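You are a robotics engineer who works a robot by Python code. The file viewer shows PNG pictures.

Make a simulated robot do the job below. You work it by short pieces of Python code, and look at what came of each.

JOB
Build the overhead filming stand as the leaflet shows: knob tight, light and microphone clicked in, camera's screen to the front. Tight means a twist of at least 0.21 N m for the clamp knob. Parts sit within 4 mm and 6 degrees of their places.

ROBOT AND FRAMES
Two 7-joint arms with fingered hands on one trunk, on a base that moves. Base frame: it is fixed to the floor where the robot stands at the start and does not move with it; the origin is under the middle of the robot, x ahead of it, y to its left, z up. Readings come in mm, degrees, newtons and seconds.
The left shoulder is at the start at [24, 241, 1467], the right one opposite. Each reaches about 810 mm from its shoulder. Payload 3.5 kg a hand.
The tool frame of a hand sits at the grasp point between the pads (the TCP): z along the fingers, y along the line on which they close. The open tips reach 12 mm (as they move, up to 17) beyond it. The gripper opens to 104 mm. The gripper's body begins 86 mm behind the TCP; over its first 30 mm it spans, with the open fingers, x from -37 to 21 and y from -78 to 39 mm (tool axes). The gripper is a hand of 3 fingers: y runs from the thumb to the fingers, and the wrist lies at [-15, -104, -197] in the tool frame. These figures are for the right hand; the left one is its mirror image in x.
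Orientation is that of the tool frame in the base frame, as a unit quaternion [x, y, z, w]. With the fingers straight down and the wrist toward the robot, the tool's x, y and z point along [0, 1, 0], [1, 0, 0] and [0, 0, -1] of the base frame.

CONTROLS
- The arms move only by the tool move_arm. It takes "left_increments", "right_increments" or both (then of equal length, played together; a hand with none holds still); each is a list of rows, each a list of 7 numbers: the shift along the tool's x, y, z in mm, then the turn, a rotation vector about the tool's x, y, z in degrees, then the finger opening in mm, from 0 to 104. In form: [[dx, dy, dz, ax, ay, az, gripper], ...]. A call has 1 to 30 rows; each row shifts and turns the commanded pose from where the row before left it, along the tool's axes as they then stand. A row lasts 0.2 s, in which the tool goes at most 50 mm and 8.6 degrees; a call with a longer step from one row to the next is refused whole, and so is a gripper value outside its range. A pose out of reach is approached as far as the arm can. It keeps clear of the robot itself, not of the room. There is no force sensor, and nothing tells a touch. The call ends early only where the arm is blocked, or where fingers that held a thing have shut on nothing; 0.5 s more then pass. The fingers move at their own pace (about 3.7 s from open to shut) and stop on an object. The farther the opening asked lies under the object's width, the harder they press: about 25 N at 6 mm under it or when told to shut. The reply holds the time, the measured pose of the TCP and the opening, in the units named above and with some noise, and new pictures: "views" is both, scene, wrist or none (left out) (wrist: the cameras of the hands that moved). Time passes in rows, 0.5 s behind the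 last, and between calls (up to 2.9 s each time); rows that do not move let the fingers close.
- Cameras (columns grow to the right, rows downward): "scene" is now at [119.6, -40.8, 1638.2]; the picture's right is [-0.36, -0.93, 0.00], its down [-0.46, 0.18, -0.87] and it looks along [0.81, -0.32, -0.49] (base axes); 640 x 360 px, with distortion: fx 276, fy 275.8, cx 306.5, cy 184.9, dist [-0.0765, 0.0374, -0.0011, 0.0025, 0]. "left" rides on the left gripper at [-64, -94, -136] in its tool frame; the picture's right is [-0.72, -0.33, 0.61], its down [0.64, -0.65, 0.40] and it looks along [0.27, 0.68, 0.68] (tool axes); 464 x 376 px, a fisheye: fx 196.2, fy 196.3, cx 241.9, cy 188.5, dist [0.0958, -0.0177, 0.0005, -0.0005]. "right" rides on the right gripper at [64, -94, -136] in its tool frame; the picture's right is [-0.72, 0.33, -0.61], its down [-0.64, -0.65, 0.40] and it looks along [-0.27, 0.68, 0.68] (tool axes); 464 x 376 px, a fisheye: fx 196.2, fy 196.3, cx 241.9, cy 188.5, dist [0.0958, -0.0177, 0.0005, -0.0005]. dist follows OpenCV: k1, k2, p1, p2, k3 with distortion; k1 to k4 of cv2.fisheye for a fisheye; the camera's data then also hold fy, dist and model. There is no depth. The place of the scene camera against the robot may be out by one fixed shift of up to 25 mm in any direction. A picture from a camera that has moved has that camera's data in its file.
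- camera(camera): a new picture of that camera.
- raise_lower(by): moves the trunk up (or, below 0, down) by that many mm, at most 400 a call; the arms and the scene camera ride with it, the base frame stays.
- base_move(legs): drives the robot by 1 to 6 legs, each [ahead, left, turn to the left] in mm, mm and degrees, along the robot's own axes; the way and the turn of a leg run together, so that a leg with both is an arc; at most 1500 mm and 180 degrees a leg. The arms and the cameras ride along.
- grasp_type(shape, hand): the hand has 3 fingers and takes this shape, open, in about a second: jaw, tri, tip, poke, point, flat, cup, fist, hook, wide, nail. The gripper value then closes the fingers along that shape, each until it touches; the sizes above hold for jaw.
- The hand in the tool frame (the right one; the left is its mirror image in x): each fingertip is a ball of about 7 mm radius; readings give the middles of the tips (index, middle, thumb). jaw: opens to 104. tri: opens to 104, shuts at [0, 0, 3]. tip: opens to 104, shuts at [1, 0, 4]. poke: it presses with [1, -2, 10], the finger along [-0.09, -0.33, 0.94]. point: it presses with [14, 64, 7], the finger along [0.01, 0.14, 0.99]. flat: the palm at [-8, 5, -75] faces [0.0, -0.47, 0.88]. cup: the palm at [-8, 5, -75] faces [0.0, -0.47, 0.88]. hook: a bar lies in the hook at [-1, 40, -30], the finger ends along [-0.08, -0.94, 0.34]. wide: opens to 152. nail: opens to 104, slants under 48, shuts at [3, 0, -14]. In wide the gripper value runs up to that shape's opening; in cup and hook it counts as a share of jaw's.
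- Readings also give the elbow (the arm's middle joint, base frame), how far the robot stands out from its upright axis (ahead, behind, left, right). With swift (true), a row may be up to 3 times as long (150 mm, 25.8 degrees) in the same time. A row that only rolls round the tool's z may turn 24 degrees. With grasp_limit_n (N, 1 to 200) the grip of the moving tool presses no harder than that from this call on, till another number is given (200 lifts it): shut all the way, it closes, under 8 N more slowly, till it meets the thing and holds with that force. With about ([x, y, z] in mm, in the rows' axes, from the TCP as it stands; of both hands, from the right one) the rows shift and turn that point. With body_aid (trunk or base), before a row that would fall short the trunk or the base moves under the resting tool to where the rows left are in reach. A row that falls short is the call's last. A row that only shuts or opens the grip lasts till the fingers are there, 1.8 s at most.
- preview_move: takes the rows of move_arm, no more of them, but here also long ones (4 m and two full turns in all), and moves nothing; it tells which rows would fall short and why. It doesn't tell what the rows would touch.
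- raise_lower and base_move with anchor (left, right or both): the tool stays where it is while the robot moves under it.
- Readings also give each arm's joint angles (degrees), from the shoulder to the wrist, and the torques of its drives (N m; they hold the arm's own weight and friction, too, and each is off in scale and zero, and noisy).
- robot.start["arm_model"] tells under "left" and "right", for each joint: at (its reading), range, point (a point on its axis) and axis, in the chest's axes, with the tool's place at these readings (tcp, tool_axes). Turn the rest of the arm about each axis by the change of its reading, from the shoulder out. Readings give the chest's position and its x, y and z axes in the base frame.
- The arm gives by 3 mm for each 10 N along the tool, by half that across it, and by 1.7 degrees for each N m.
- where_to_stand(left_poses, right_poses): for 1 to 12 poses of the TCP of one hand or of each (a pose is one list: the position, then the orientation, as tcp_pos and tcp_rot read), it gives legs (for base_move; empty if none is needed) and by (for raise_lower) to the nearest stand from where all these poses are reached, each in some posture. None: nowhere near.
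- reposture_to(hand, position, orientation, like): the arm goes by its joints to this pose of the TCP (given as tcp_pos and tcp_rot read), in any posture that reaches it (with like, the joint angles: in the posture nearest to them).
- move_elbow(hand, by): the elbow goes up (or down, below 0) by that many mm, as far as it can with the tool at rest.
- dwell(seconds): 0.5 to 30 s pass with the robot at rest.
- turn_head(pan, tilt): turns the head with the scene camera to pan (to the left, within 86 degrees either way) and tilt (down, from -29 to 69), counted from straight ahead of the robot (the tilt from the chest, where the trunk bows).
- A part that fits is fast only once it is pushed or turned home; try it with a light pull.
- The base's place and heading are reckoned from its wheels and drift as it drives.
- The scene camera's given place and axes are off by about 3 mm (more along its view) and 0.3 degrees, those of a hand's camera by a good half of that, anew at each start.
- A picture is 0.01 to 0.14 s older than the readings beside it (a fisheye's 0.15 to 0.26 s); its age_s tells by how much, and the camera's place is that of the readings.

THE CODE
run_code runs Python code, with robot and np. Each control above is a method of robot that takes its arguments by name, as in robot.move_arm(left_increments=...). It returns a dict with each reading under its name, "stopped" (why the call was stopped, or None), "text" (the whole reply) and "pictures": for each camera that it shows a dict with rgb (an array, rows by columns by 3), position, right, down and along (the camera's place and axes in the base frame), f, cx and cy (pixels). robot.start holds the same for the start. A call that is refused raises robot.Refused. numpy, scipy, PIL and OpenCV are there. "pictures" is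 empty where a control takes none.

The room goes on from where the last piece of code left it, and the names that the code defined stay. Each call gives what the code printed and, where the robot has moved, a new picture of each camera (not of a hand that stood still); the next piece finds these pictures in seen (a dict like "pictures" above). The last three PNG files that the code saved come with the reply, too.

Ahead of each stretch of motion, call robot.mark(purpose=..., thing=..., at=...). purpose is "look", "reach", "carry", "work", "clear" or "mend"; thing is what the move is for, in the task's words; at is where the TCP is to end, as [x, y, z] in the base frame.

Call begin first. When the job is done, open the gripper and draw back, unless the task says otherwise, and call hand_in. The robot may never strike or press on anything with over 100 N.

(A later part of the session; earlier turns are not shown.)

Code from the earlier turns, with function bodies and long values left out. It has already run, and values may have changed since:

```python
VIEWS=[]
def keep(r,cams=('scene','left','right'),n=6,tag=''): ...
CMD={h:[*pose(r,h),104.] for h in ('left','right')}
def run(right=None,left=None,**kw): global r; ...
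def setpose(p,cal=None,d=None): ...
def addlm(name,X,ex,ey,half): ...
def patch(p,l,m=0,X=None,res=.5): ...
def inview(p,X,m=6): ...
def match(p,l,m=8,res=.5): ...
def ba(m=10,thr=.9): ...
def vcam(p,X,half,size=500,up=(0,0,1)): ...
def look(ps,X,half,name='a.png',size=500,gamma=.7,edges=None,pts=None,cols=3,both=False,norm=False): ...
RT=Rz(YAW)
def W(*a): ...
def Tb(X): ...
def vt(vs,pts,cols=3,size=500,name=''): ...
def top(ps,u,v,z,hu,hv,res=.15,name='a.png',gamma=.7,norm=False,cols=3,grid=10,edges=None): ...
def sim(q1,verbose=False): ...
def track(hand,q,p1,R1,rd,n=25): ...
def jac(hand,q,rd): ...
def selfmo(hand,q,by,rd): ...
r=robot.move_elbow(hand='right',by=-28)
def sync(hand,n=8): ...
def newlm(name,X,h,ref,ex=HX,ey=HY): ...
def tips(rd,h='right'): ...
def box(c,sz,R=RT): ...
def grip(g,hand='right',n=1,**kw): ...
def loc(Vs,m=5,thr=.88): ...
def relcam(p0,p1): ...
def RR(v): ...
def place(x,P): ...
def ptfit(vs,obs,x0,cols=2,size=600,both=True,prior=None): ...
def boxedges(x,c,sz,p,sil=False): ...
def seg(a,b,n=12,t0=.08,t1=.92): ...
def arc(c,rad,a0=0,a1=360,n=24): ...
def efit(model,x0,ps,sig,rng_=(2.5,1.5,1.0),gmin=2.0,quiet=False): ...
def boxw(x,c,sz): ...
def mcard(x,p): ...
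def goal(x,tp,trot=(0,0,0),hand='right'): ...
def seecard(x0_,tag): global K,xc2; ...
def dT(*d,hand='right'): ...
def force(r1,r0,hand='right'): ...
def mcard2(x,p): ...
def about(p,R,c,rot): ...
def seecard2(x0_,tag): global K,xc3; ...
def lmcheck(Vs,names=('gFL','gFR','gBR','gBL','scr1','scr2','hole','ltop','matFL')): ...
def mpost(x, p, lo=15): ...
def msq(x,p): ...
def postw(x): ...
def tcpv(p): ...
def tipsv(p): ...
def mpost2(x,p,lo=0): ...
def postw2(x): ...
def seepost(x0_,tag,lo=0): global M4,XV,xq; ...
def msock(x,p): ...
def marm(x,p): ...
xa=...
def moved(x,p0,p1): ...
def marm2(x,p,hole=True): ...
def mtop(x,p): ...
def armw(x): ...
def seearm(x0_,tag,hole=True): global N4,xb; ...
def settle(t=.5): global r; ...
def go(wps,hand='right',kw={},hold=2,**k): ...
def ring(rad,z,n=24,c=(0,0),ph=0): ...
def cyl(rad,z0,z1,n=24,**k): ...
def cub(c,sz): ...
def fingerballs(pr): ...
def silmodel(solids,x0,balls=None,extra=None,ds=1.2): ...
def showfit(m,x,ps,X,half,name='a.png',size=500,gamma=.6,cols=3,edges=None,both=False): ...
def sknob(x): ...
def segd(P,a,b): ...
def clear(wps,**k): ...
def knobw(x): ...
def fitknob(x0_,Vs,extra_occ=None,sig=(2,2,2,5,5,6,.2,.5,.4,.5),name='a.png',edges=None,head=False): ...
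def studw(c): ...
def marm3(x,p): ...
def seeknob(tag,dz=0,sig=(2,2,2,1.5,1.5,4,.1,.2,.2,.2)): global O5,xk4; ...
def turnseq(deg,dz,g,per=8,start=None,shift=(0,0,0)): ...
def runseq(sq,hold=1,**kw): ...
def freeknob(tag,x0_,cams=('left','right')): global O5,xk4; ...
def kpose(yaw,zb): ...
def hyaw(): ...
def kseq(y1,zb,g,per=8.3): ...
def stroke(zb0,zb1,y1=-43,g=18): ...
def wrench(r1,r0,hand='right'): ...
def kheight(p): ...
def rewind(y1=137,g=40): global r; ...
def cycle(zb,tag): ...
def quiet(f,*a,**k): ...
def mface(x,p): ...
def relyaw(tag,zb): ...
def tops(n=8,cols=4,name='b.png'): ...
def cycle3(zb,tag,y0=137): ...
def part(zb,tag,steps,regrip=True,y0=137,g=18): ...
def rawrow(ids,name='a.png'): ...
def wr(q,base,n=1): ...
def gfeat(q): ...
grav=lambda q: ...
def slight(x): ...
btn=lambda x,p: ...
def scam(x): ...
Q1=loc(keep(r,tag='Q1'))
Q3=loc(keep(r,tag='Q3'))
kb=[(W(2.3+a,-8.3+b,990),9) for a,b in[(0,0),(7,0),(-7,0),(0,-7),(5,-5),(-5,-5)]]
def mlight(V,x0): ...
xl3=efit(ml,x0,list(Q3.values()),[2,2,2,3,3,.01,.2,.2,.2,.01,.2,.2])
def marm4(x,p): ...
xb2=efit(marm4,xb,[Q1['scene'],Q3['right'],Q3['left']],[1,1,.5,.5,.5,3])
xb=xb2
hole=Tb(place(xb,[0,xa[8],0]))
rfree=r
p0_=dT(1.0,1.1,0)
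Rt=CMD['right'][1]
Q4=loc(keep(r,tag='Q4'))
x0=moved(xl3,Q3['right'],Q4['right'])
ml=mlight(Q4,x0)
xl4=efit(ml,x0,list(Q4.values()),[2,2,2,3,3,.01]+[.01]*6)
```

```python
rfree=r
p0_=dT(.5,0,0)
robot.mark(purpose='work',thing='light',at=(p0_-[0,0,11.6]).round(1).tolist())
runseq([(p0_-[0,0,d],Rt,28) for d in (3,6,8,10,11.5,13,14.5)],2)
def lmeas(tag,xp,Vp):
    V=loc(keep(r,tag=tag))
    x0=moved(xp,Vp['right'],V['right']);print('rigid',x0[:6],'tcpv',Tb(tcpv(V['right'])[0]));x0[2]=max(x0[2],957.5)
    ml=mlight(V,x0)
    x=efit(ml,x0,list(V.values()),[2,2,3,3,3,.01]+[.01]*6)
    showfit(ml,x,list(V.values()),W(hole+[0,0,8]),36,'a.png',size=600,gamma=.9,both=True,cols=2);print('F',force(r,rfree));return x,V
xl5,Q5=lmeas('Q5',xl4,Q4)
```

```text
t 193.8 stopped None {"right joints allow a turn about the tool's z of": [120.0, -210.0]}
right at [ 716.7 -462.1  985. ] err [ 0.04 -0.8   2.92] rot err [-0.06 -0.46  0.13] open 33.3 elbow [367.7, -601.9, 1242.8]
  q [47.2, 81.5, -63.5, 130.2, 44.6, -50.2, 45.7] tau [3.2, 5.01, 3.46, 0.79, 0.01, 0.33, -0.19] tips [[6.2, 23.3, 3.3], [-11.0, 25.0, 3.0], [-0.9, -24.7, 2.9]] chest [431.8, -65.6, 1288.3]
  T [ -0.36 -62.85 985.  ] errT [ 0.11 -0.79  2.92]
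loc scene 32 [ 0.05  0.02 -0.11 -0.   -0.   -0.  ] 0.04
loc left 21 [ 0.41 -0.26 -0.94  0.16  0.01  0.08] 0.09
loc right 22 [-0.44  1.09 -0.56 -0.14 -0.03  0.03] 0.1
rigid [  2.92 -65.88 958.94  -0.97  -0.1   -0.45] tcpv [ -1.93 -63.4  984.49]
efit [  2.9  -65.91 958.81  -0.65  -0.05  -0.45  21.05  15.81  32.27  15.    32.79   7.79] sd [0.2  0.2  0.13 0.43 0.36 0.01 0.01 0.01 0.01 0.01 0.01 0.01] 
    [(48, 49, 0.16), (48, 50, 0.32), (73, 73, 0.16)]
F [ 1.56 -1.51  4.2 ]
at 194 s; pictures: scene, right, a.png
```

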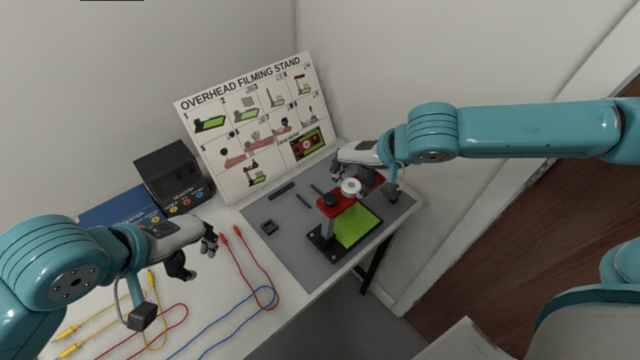

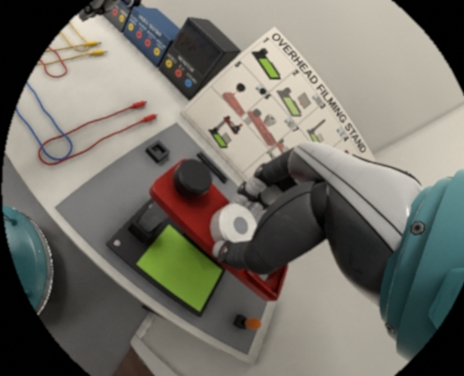

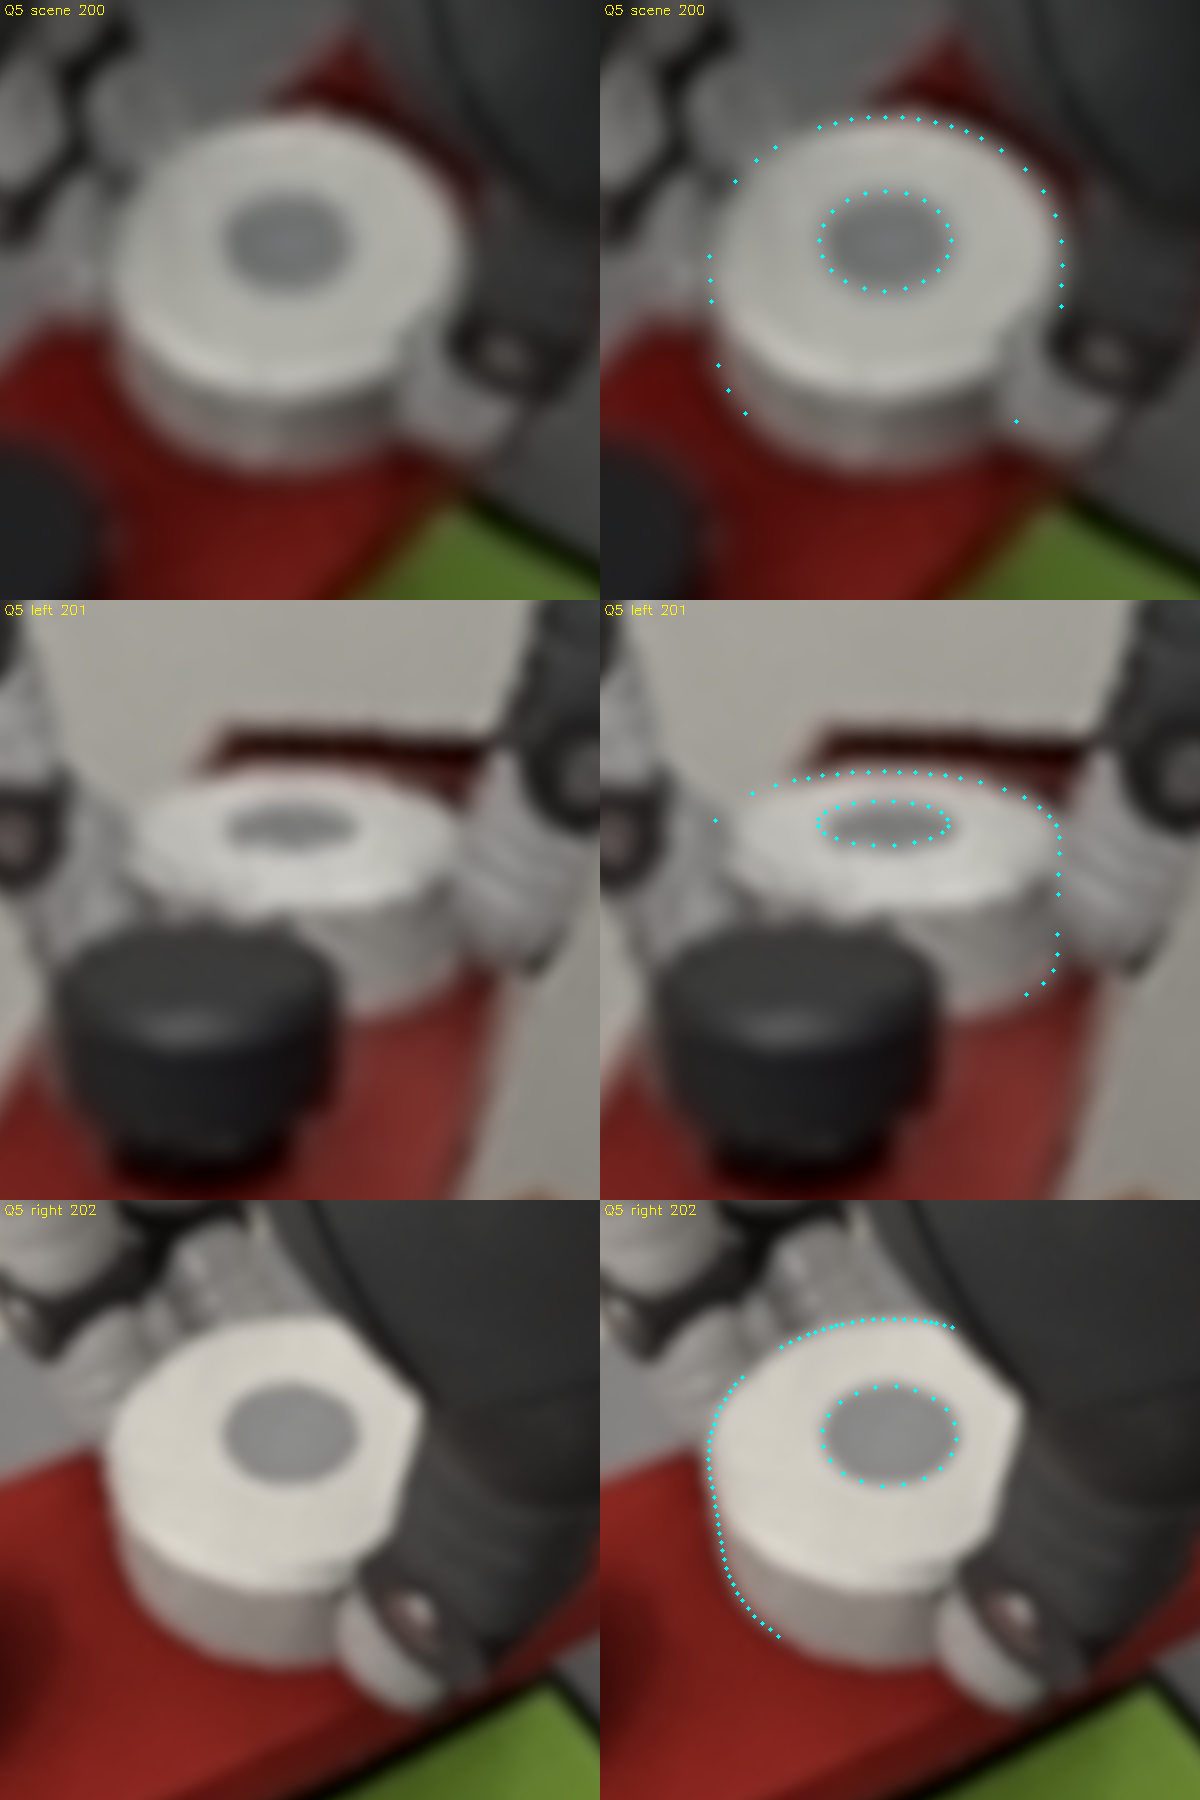

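```python
p0_=dT(-.8,.3,0)
runseq([(p0_-[0,0,d],Rt,28) for d in (1.5,3,4.5)],2)
xl6,Q6=lmeas('Q6',xl5,Q5)
```

```text
t 195.0 stopped None {"right joints allow a turn about the tool's z of": [120.0, -210.0]}
right at [ 717.2 -462.6  984.8] err [ 1.32 -1.67  7.22] rot err [ 0.02 -0.86  0.14] open 33.3 elbow [367.1, -605.3, 1245.5]
  q [46.8, 81.7, -63.6, 130.1, 43.9, -49.6, 46.1] tau [1.17, 3.91, 0.15, 0.03, 0.76, -0.09, -0.18] tips [[6.2, 23.3, 3.3], [-11.0, 25.0, 3.0], [-0.9, -24.7, 2.9]] chest [432.3, -65.1, 1288.2]
  T [  0.18 -63.31 984.8 ] errT [ 1.45 -1.55  7.22]
loc scene 32 [ 0.06  0.08 -0.15 -0.   -0.    0.  ] 0.04
loc left 23 [ 0.21 -0.22 -0.81  0.16  0.02  0.08] 0.07
loc right 22 [-0.47  0.36 -0.01 -0.06  0.03  0.05] 0.07
rigid [  3.38 -66.59 958.01  -0.55  -0.54  -0.46] tcpv [ -0.32 -63.39 984.35]
efit [  3.36 -66.7  958.08  -0.21  -0.61  -0.46  21.05  15.81  32.27  15.    32.79   7.79] sd [0.2  0.2  0.13 0.43 0.36 0.01 0.01 0.01 0.01 0.01 0.01 0.01] 
    [(49, 49, 0.14), (46, 47, 0.25), (70, 70, 0.15)]
F [ 0.17 -2.49 12.89]
at 195 s; pictures: scene, a.png
```

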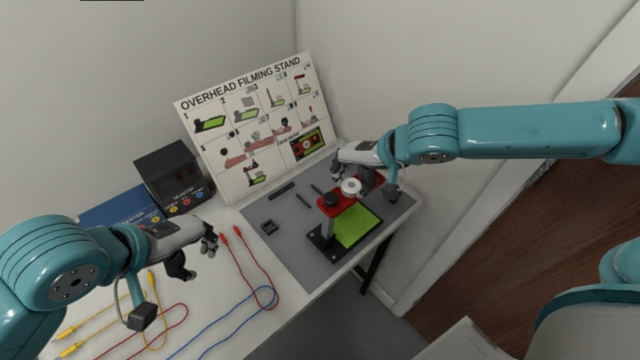

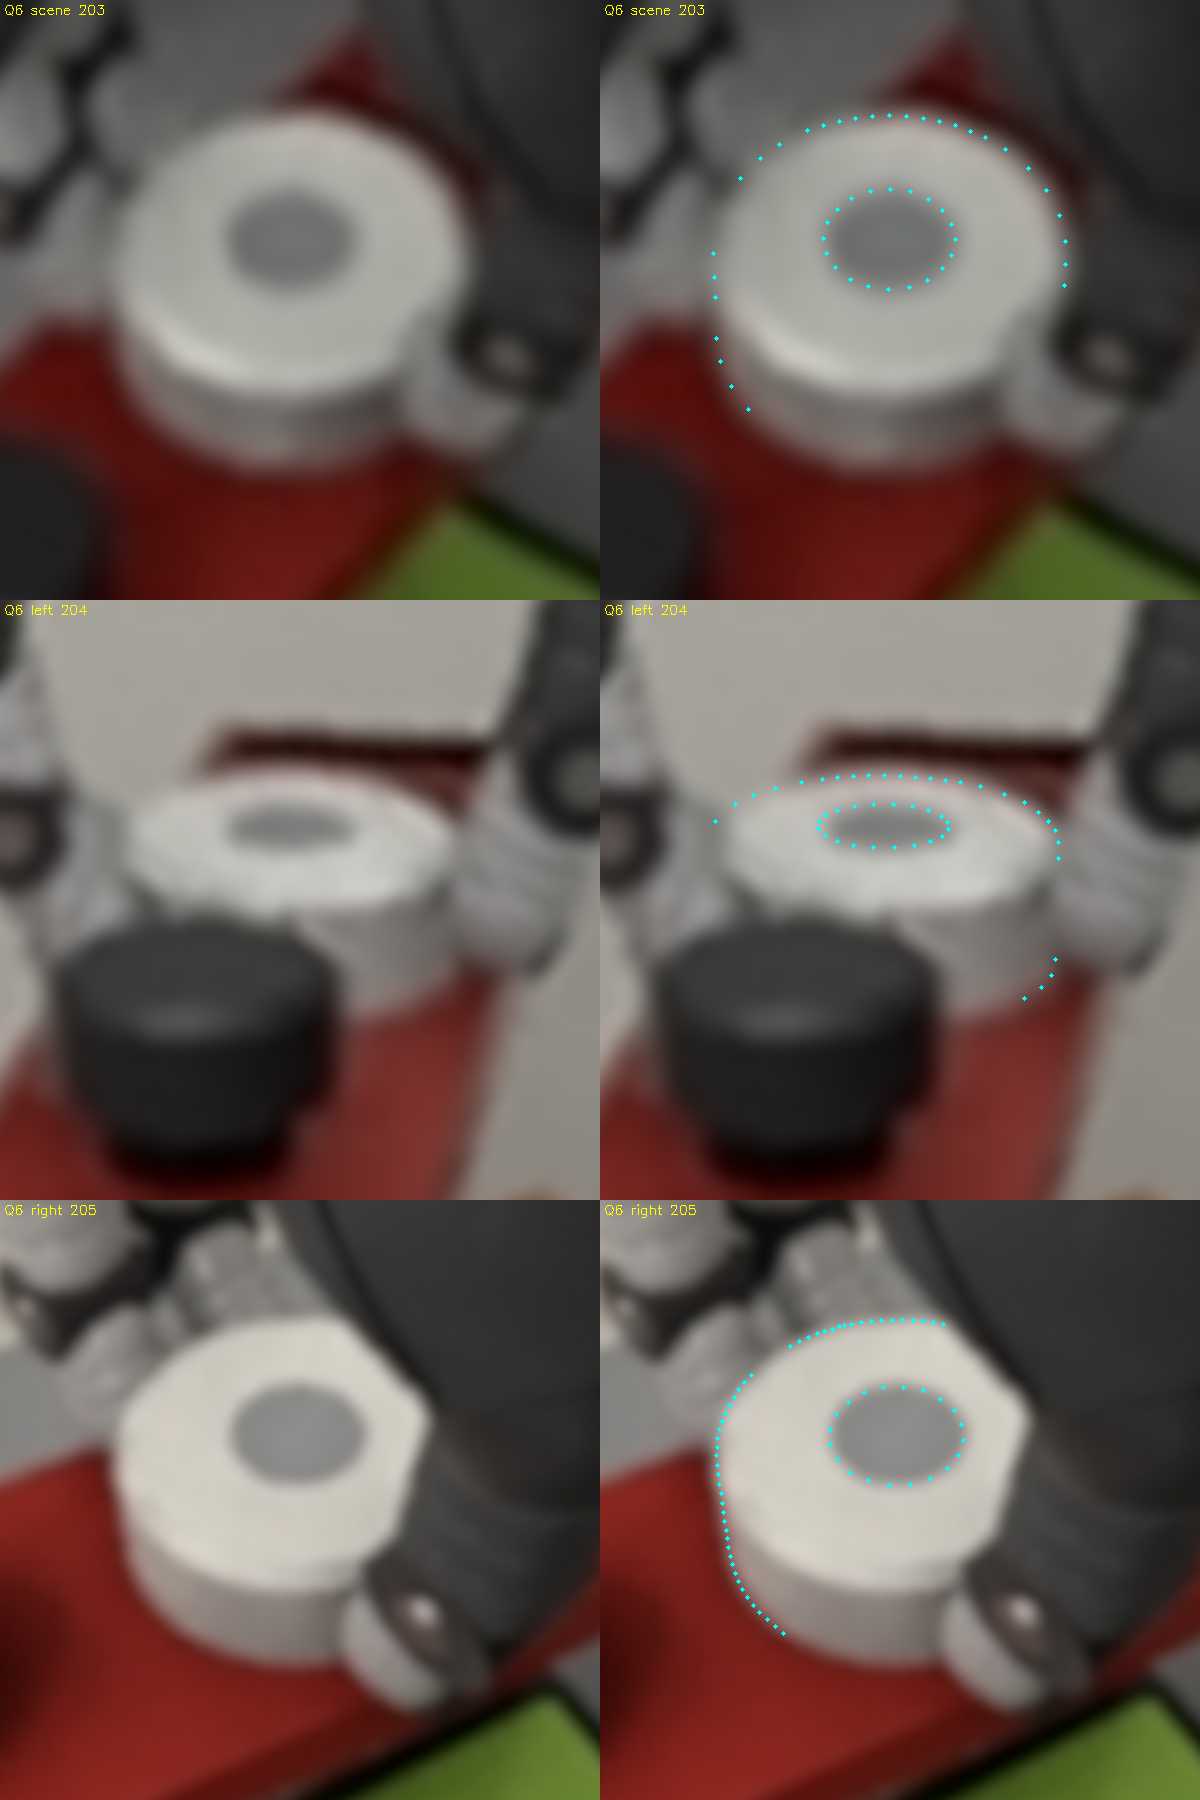

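```python
p0_=dT(0,0,0)
runseq([(p0_+[0,0,d],Rt,28) for d in (3.5,7,8.8,10.3)],2)
xl7,Q7=lmeas('Q7',xl6,Q6)
def marm5(x,p):
    w=26.15
    if p['cam']=='scene': return np.vstack([seg([w,10,0],[w,-40,0],14),seg([-w,10,0],[-w,-50,0],14),seg([-16,xe,-10],[16,xe,-10],10)])
    if p['cam']=='right': return np.vstack([seg([w,-25,0],[w,-45,0],12),seg([-w,8,0],[-w,-45,0],24),seg([-w,8,-10],[-w,-40,-10],20),seg([-w,-90,-10],[-w,-125,-10],12),seg([-16,xe,0],[0,xe,0],8)])
    return np.vstack([seg([-w,8,-10],[-w,-40,-10],14),seg([w,10,0],[w,-5,0],4),seg([-16,xe,-10],[16,xe,-10],14)])
xe=20.5
for V in (Q4,Q5,Q6,Q7):
    x0=xb.copy();x0[5]=-1.6 if V is Q4 else .3
    x=efit(marm5,x0,list(V.values()),[2,2,2,1,1,3],quiet=True);print(x,Tb(place(x,[0,xa[8],0])))
showfit(marm5,x,list(Q7.values()),W(hole+[0,15,0]),65,'b.png',size=650,gamma=.8);
```

```text
t 196.3 stopped None {"right joints allow a turn about the tool's z of": [120.0, -210.0]}
right at [ 715.1 -461.8  988.2] err [-0.78 -0.87  0.32] rot err [-0.15 -0.05  0.13] open 33.2 elbow [370.6, -603.4, 1244.8]
  q [47.3, 81.9, -63.2, 130.8, 45.2, -50.8, 45.5] tau [5.1, 5.33, 5.55, 1.3, -0.43, 0.47, -0.19] tips [[5.9, 24.6, 4.2], [-10.4, 24.5, 2.8], [1.4, -24.2, 2.5]] chest [432.8, -65.8, 1287.7]
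  T [ -1.98 -62.68 988.2 ] errT [-0.71 -0.93  0.32]
loc scene 32 [ 0.04  0.01 -0.14 -0.01 -0.   -0.  ] 0.04
loc left 23 [ 0.4  -0.13 -0.94  0.16  0.01  0.09] 0.09
loc right 22 [-0.17  1.22 -0.39 -0.09  0.   -0.08] 0.09
rigid [  0.42 -65.3  961.3   -0.36   0.24  -0.44] tcpv [ -3.23 -63.57 987.84]
efit [  0.49 -65.4  961.03  -1.11  -0.29  -0.44  21.05  15.81  32.27  15.    32.79   7.79] sd [0.21 0.19 0.14 0.4  0.37 0.01 0.01 0.01 0.01 0.01 0.01 0.01] 
    [(50, 50, 0.12), (46, 47, 0.28), (73, 73, 0.16)]
F [ 1.59 -1.24 -1.4 ]
[  2.84  -9.28 972.69  -1.01   0.92  -2.42] [  0.4  -67.02 973.73]
[  4.38  -8.76 973.07  -2.12   1.77  -2.77] [  1.63 -66.46 975.26]
[  4.33  -9.79 973.02  -1.43   1.75  -2.51] [  1.82 -67.53 974.51]
[  2.85  -8.17 973.11  -2.16   1.21  -3.01] [ -0.16 -65.86 975.32]
at 196 s; pictures: scene, right, a.png, b.png
```

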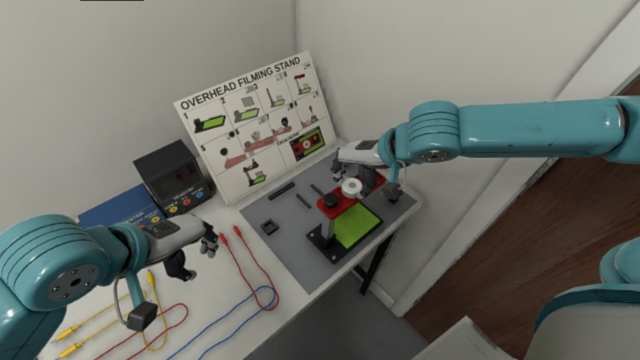

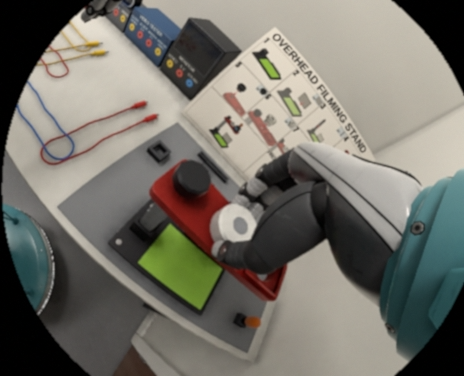

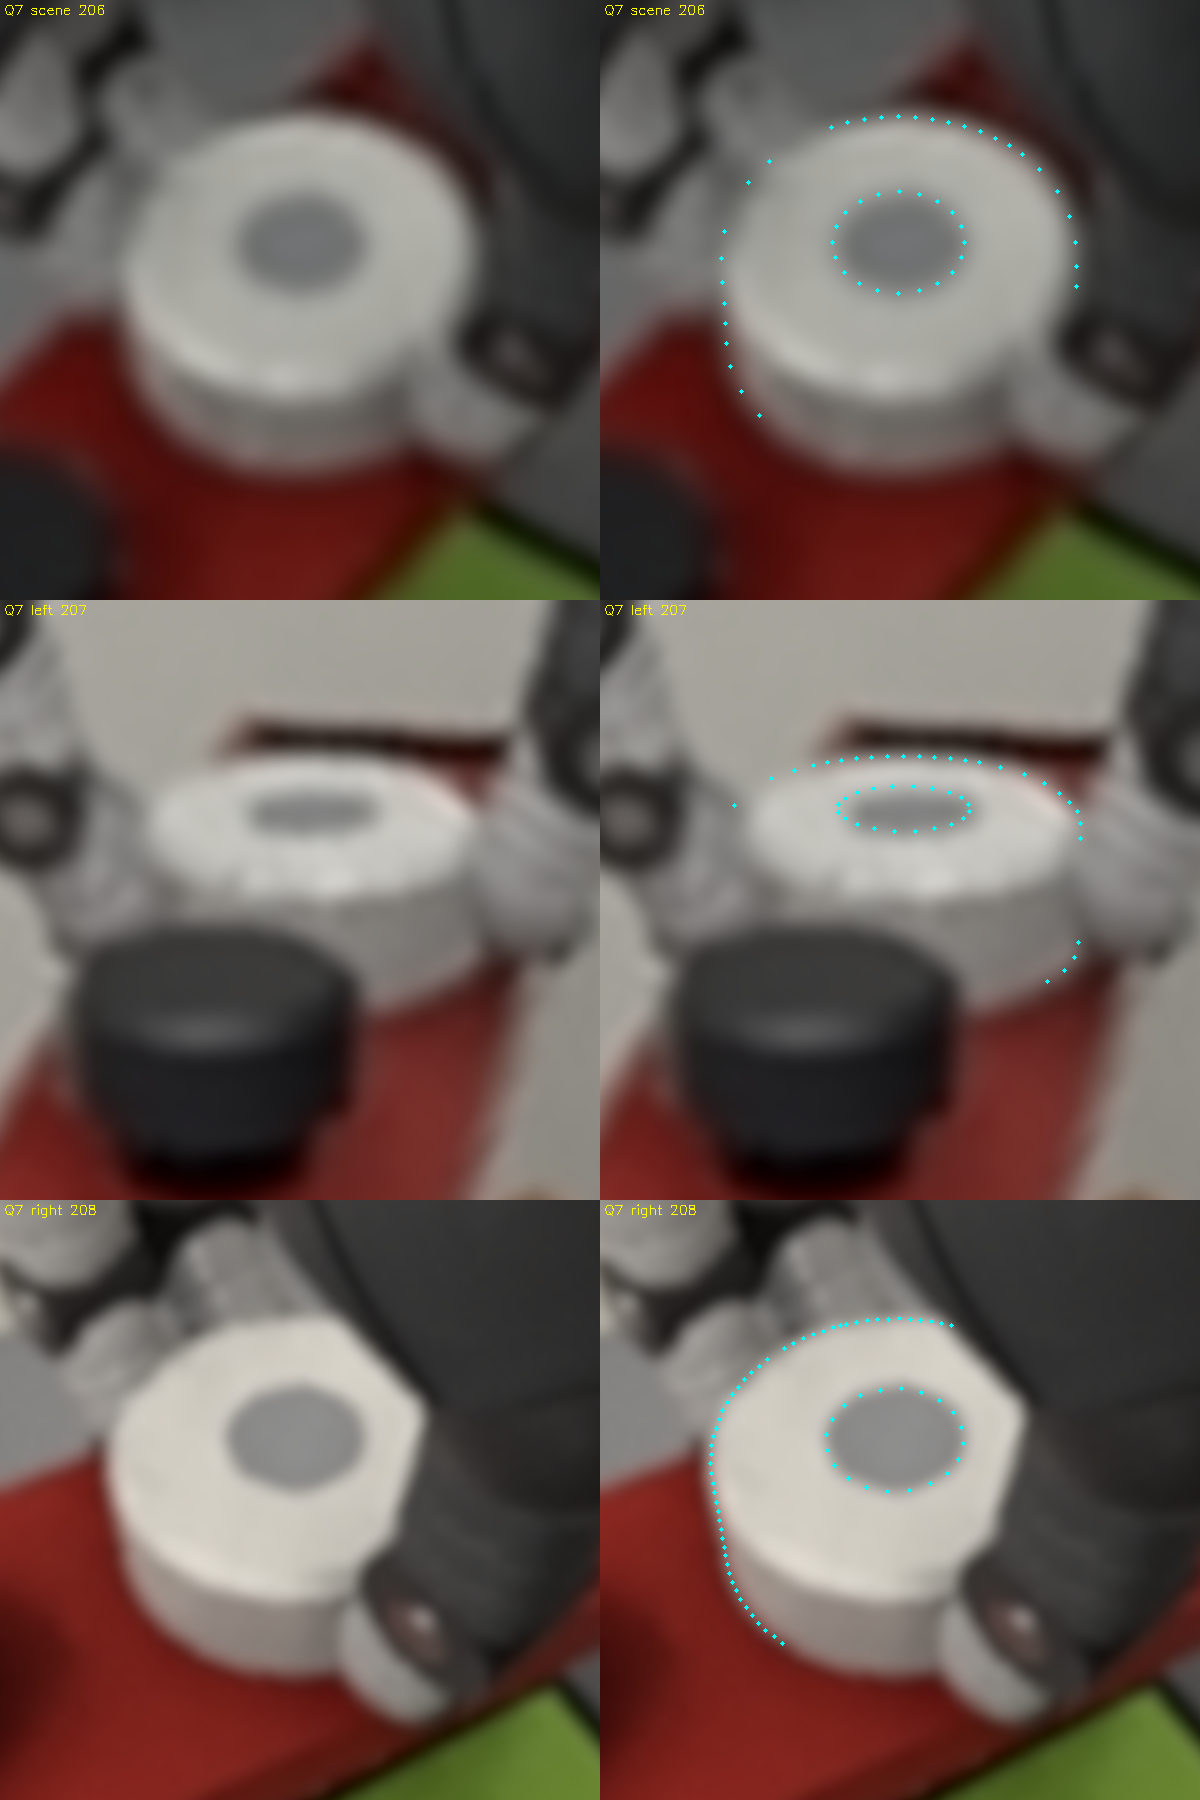

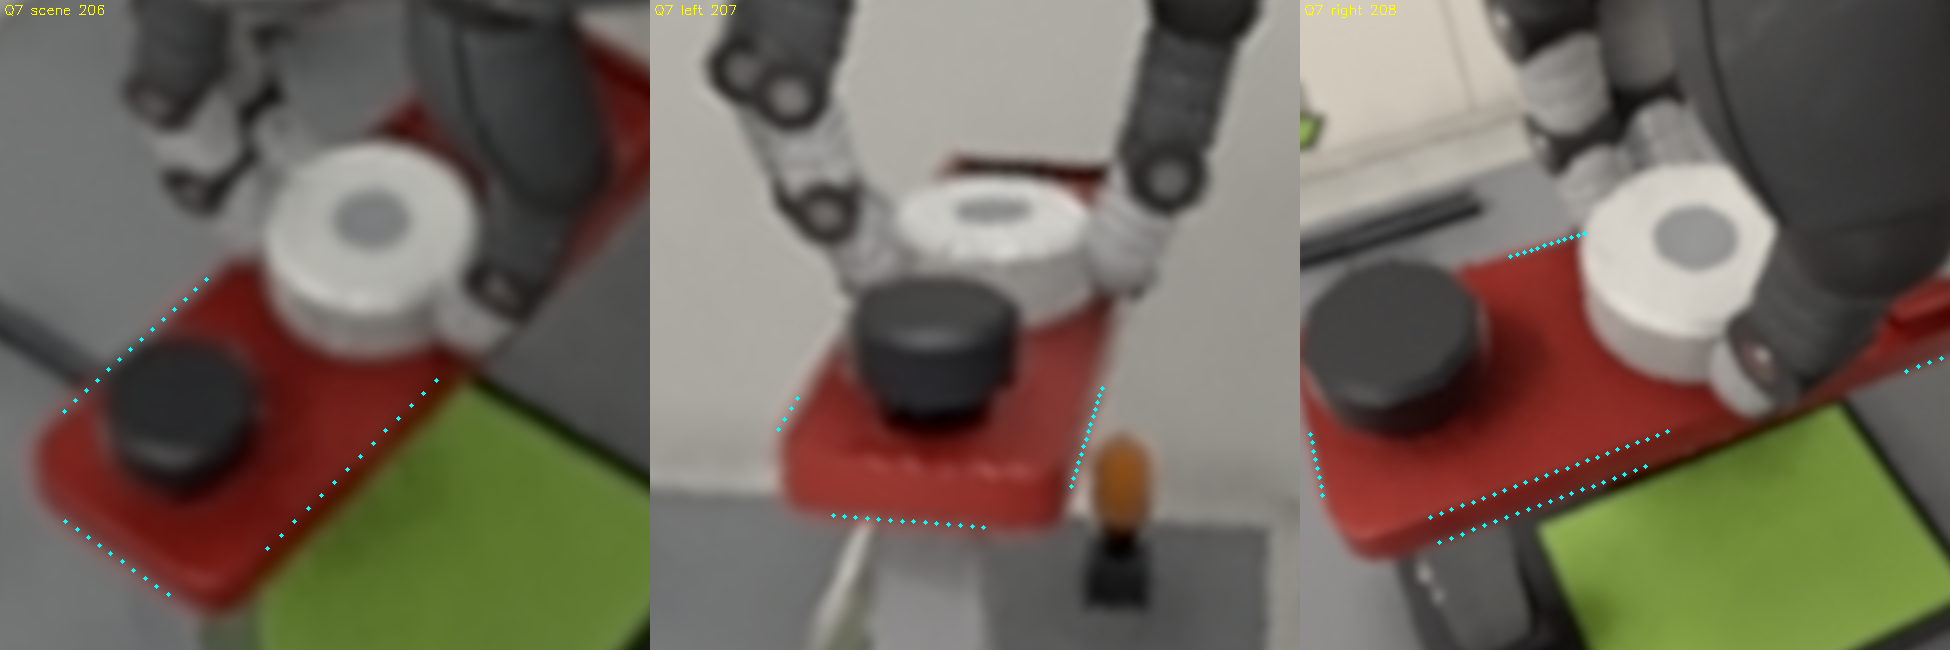

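```python
p0_=dT(0,0,0)
robot.mark(purpose='mend',thing='light',at=(p0_+[0,0,.5]).round(1).tolist())
runseq([(p0_-[0,0,2.2],Rt,28),(p0_-[0,0,2.2],Rt,46),(p0_+RT@[1,0,.3],Rt,46)],2)
xl8,Q8=lmeas('Q8',np.r_[xl7[:2],958.3,xl7[3:]],Q7)
print(Tb(tipsv(Q8['right'])))
x=efit(marm5,xb,list(Q8.values()),[2,2,2,1,1,3],quiet=True);print(x,Tb(place(x,[0,xa[8],0])))
```

```text
t 198.2 stopped None {"right joints allow a turn about the tool's z of": [120.0, -210.0]}
right at [ 717.8 -461.9  987.8] err [ 0.92 -0.88 -0.38] rot err [-0.15 -0.05  0.13] open 47.1 elbow [369.5, -602.4, 1244.2]
  q [47.4, 81.6, -63.1, 130.6, 45.5, -51.0, 45.4] tau [5.39, 5.49, 5.68, 0.98, -0.63, 0.47, -0.15] tips [[6.1, 30.3, 4.0], [-11.0, 30.8, 3.5], [-0.3, -32.2, 3.3]] chest [432.7, -65.7, 1287.7]
  T [  0.72 -62.56 987.8 ] errT [ 0.99 -0.8  -0.38]
loc scene 32 [ 0.02  0.01 -0.08 -0.01 -0.   -0.01] 0.04
loc left 24 [ 0.35 -0.13 -0.87  0.16  0.02  0.08] 0.09
loc right 22 [ 0.02  0.84 -1.06 -0.07  0.03  0.02] 0.1
rigid [  1.62 -65.36 957.92  -1.02  -0.35  -0.44] tcpv [ -0.63 -63.11 988.19]
efit [  0.4  -66.41 958.62   0.36   0.4   -0.44  21.05  15.81  32.27  15.    32.79   7.79] sd [0.19 0.19 0.13 0.4  0.36 0.01 0.01 0.01 0.01 0.01 0.01 0.01] 
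    [(58, 61, 0.07), (56, 57, 0.28), (76, 78, 0.15)]
F [ 0.83 -0.67 -1.31]
[[ 29.04 -54.47 984.15]
 [ 31.03 -71.44 985.07]
 [-32.66 -66.31 984.77]]
[  2.9   -9.64 972.84  -1.19   0.98  -2.55] [  0.33 -67.38 974.06]
at 198 s; pictures: scene, right, a.png
```

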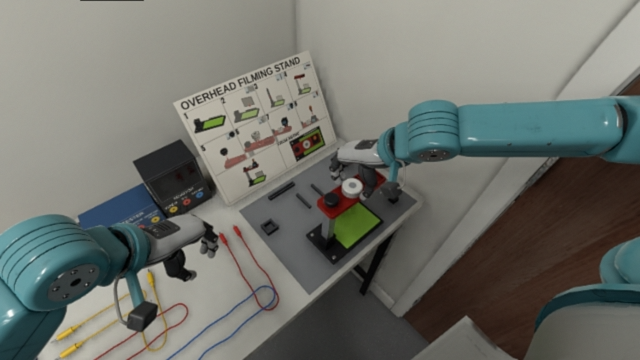

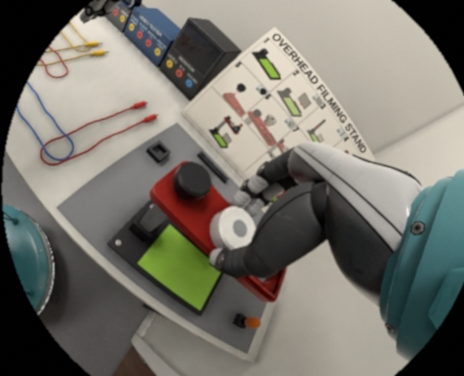

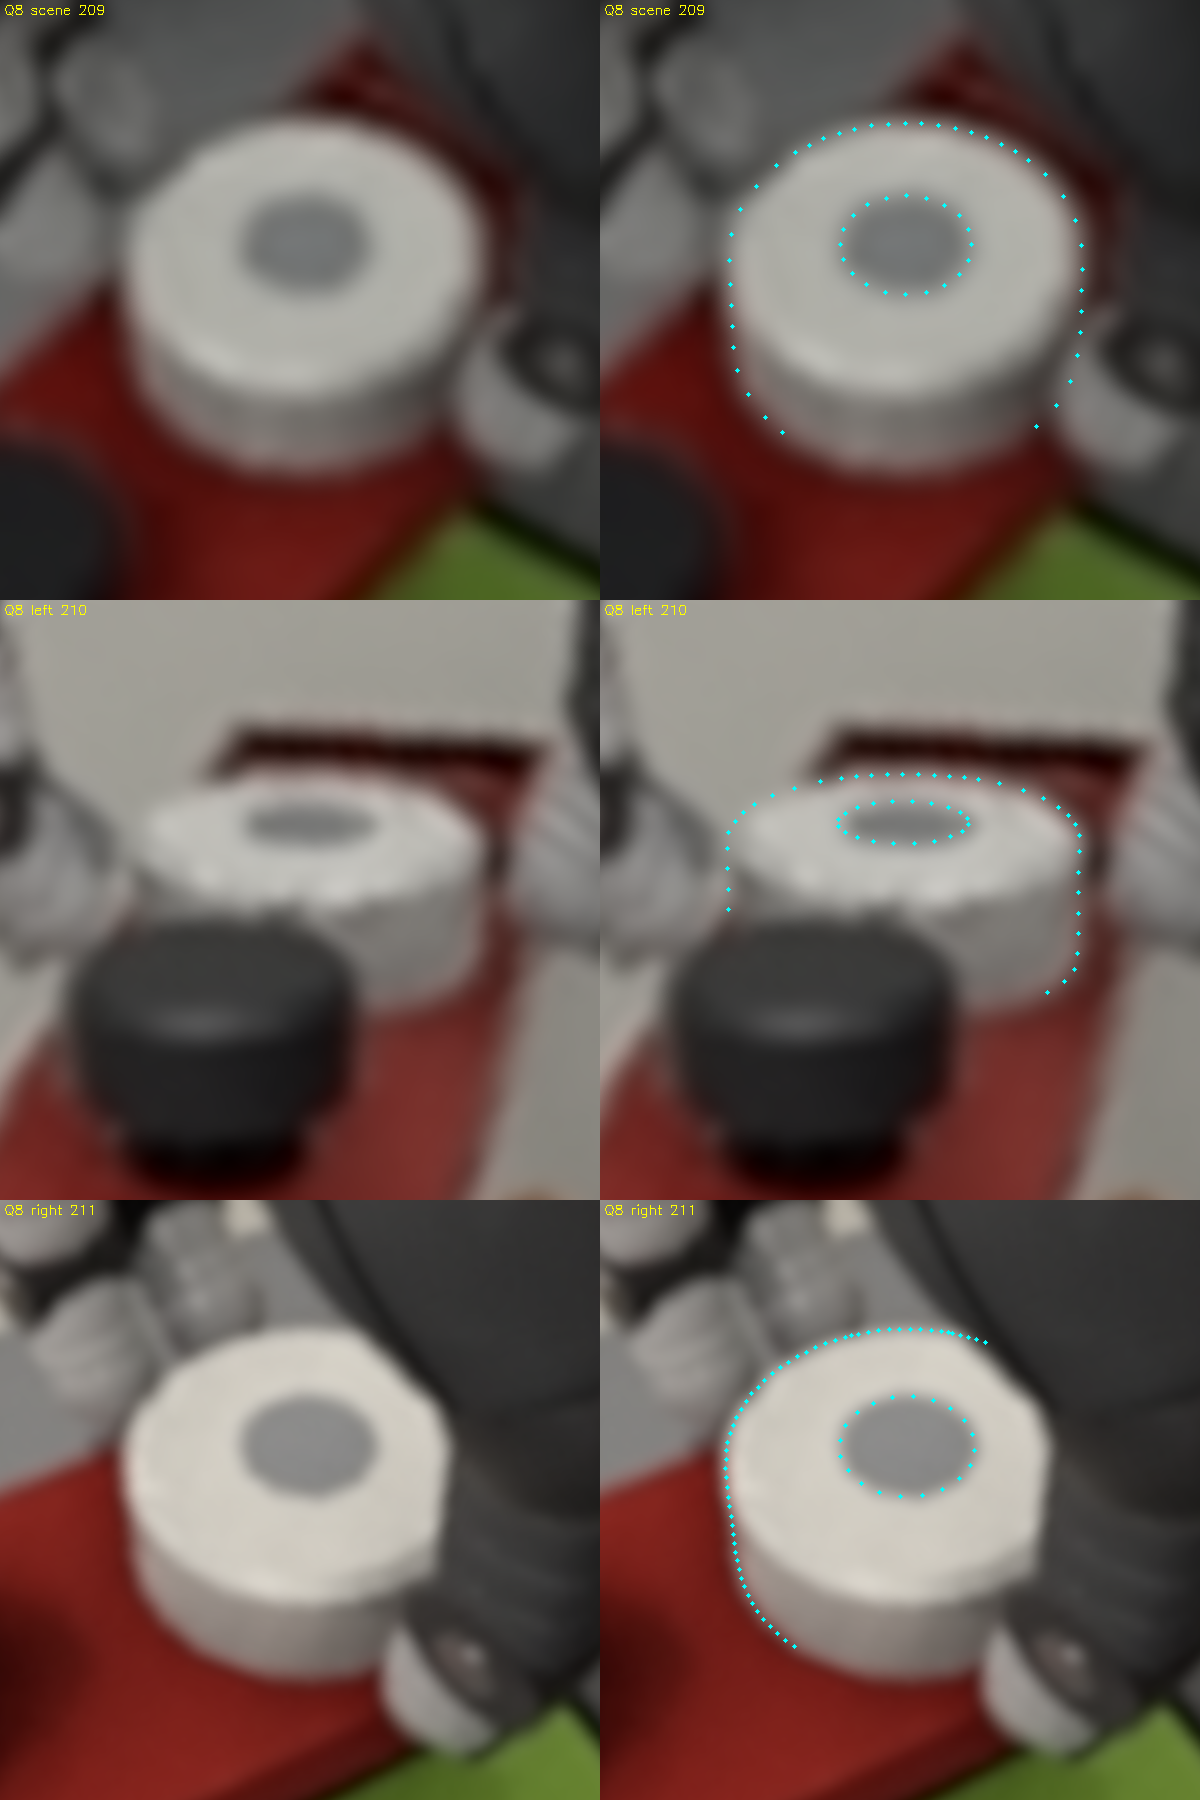

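```python
rfree=r
p0_=dT(-1.2,-.6,0)
run(right=[(p0_,Rt,28),(p0_,Rt,28),(p0_,Rt,28)])
robot.mark(purpose='work',thing='light',at=p0_.round(1).tolist())
print(r['right_opening'])
if r['right_opening']>36: grip(28)
runseq([(p0_+[0,0,d],Rt,28) for d in (5,12,12,7,2,-1,-4,-6.5,-9)],2)
xl9,Q9=lmeas('Q9',xl8,Q8)
```

```text
t 199.3 stopped None {"right joints allow a turn about the tool's z of": [120.0, -210.0]}
right at [ 715.1 -461.2  988.5] err [-0.53  0.32  0.32] rot err [-0.15 -0.05  0.13] open 35.7 elbow [370.2, -602.8, 1246.1]
  q [47.2, 82.0, -63.1, 130.8, 45.4, -50.8, 45.5] tau [5.11, 5.64, 5.47, 0.75, -0.55, 0.39, -0.2] tips [[5.9, 23.4, 3.8], [-11.4, 24.1, 2.5], [0.5, -25.1, 3.4]] chest [432.7, -65.7, 1287.7]
35.7
t 202.0 stopped None {"right joints allow a turn about the tool's z of": [120.0, -210.0]}
right at [ 716.7 -462.8  986. ] err [ 1.07 -1.28  6.82] rot err [-0.31 -0.54  0.13] open 32.8 elbow [370.6, -599.6, 1242.5]
  q [46.5, 81.7, -62.9, 130.5, 44.2, -50.3, 45.9] tau [1.12, 4.57, 0.23, -0.17, 0.51, -0.41, -0.22] tips [[5.9, 23.4, 3.8], [-11.0, 23.9, 3.5], [0.5, -25.1, 3.4]] chest [432.3, -65.9, 1287.4]
  T [ -0.31 -63.55 986.  ] errT [ 1.17 -1.19  6.82]
loc scene 32 [ 0.09  0.06 -0.19 -0.01 -0.01 -0.01] 0.04
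loc left 24 [ 0.28 -0.13 -0.86  0.15  0.03  0.08] 0.09
loc right 22 [ 0.25  0.85 -0.09 -0.08 -0.01 -0.01] 0.1
rigid [  0.38 -66.51 956.77   0.12  -0.04  -0.47] tcpv [ -0.96 -64.43 985.81]
efit [  0.15 -66.84 957.17   0.68   0.4   -0.47  21.06  15.81  32.27  15.    32.79   7.79] sd [0.2  0.21 0.13 0.42 0.35 0.01 0.01 0.01 0.01 0.01 0.01 0.01] 
    [(47, 47, 0.17), (43, 44, 0.2), (69, 71, 0.18)]
F [ 0.32 -0.66 13.54]
at 202 s; pictures: scene, right, a.png
```

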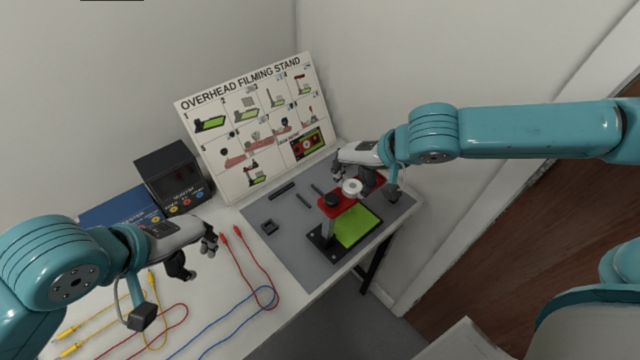

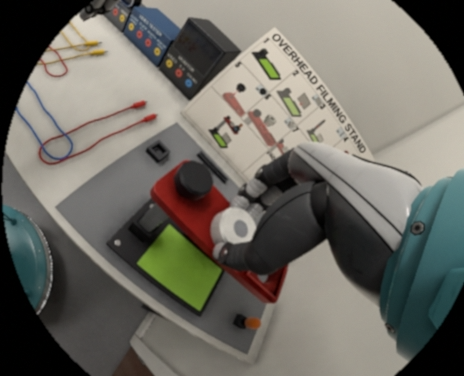

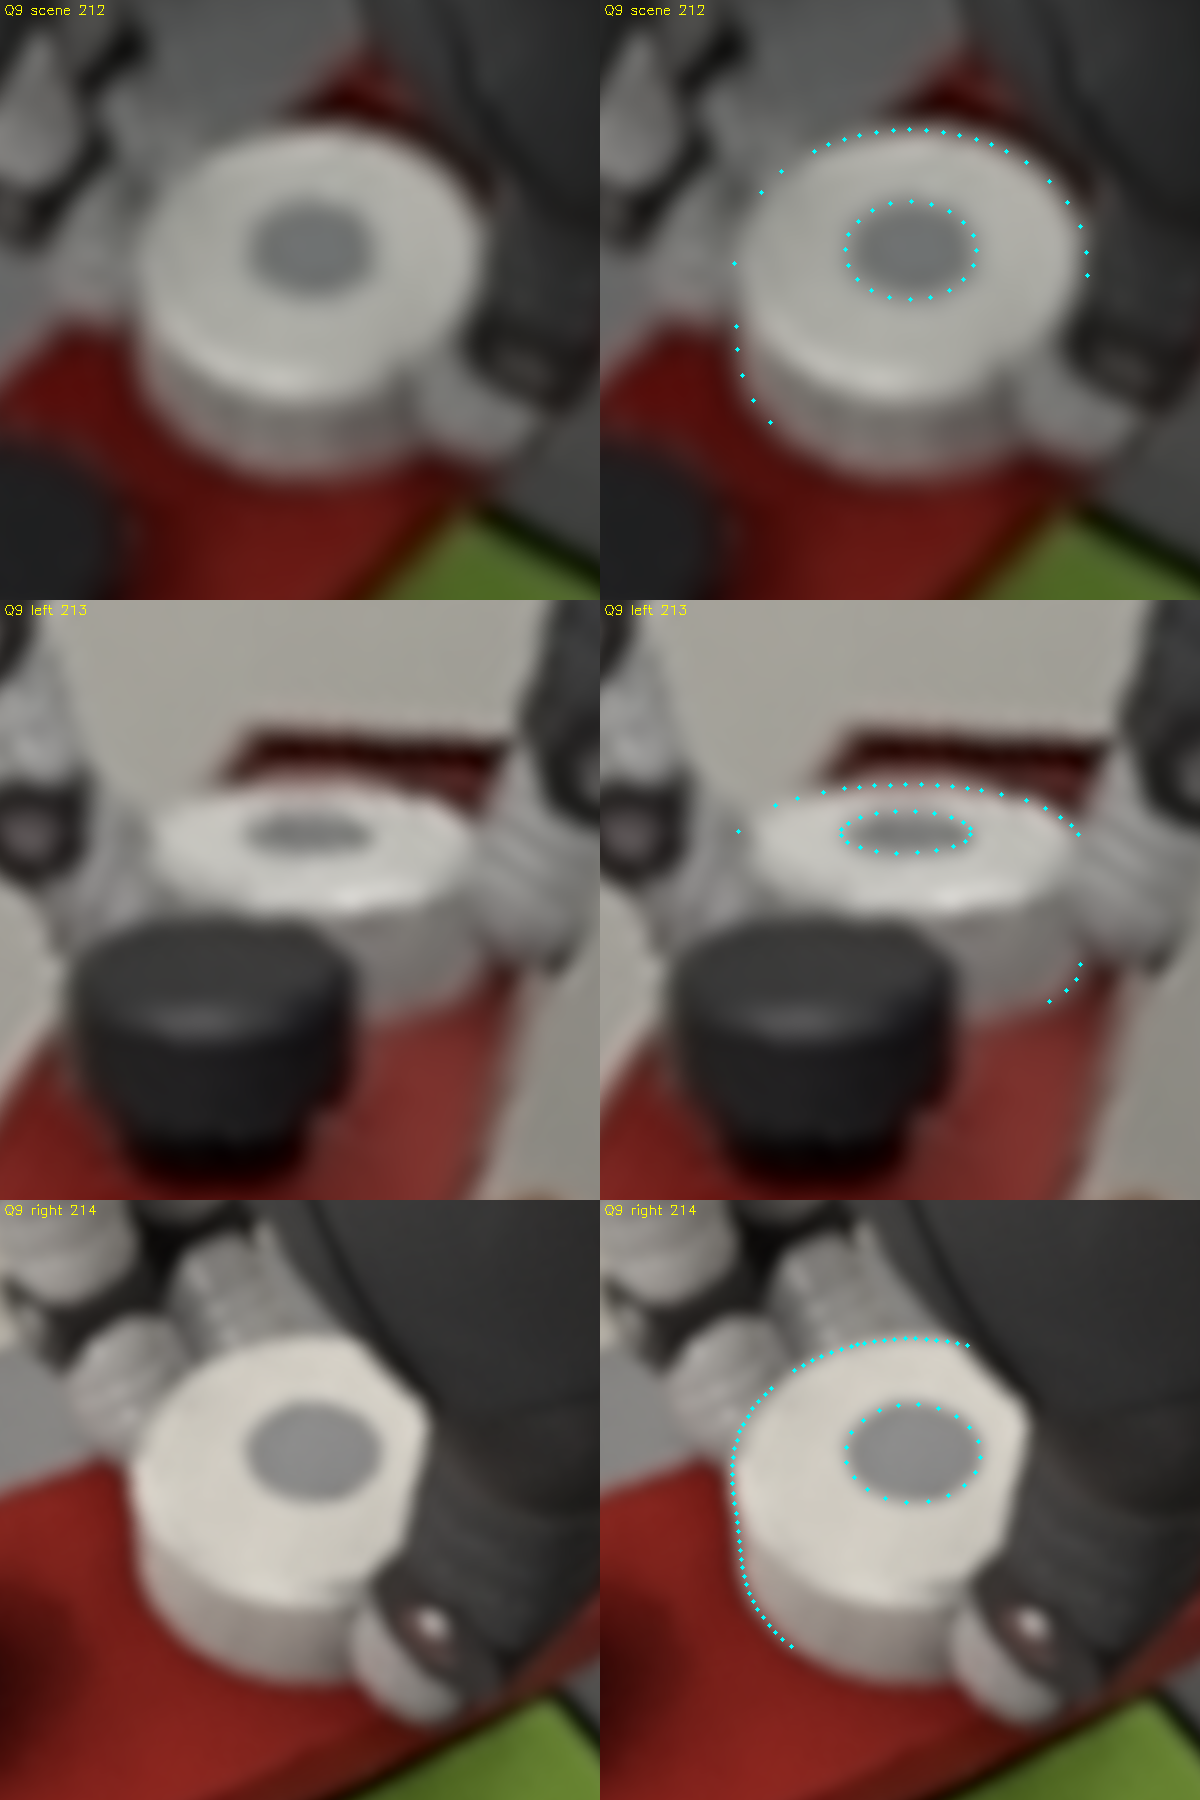

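```python
p0_=dT(0,0,0)
runseq([(p0_+[0,0,d],Rt,28) for d in (3.5,7,8.5,9.8)],2)
xl10,Q10=lmeas('Q10',xl9-np.r_[0,0,1,np.zeros(9)],Q9)
for V in (Q8,Q9,Q10):
    x=efit(marm5,xb,list(V.values()),[2,2,2,1,1,3],quiet=True);print(x,Tb(place(x,[0,xa[8],0])))
```

```text
t 203.7 stopped None {"right joints allow a turn about the tool's z of": [120.0, -210.0]}
right at [ 715.5 -461.6  987.9] err [-0.13 -0.08 -1.08] rot err [-0.23 -0.14  0.13] open 32.0 elbow [371.2, -599.9, 1245.8]
  q [46.7, 82.0, -62.7, 130.8, 45.3, -50.6, 45.4] tau [6.53, 7.27, 7.6, 0.44, -1.34, 0.36, -0.2] tips [[5.9, 23.4, 3.8], [-11.0, 23.9, 3.5], [0.5, -25.1, 3.4]] chest [432.5, -65.4, 1287.1]
  T [ -1.6  -62.45 987.9 ] errT [-0.13 -0.1  -1.08]
loc scene 32 [ 0.04  0.02 -0.14 -0.01 -0.    0.  ] 0.05
loc left 24 [ 0.37 -0.12 -0.86  0.16  0.01  0.09] 0.09
loc right 22 [-0.39  0.98 -0.75 -0.12 -0.06  0.09] 0.08
rigid [ -1.07 -67.39 958.     0.9    0.86  -0.37] tcpv [ -3.2  -62.79 987.55]
efit [ -0.2  -66.7  957.31   0.99  -0.29  -0.37  21.06  15.81  32.27  15.    32.79   7.79] sd [0.21 0.2  0.13 0.41 0.39 0.01 0.01 0.01 0.01 0.01 0.01 0.01] 
    [(42, 42, 0.08), (44, 44, 0.2), (63, 64, 0.16)]
F [ 1.02  3.03 -4.87]
[  2.9   -9.64 972.84  -1.19   0.98  -2.55] [  0.33 -67.38 974.06]
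[  2.77  -9.71 973.07  -1.22   0.99  -3.23] [ -0.48 -67.41 974.32]
[  2.07  -9.66 973.16  -2.16   0.75  -3.6 ] [ -1.55 -67.32 975.36]
at 204 s; pictures: scene, a.png
```

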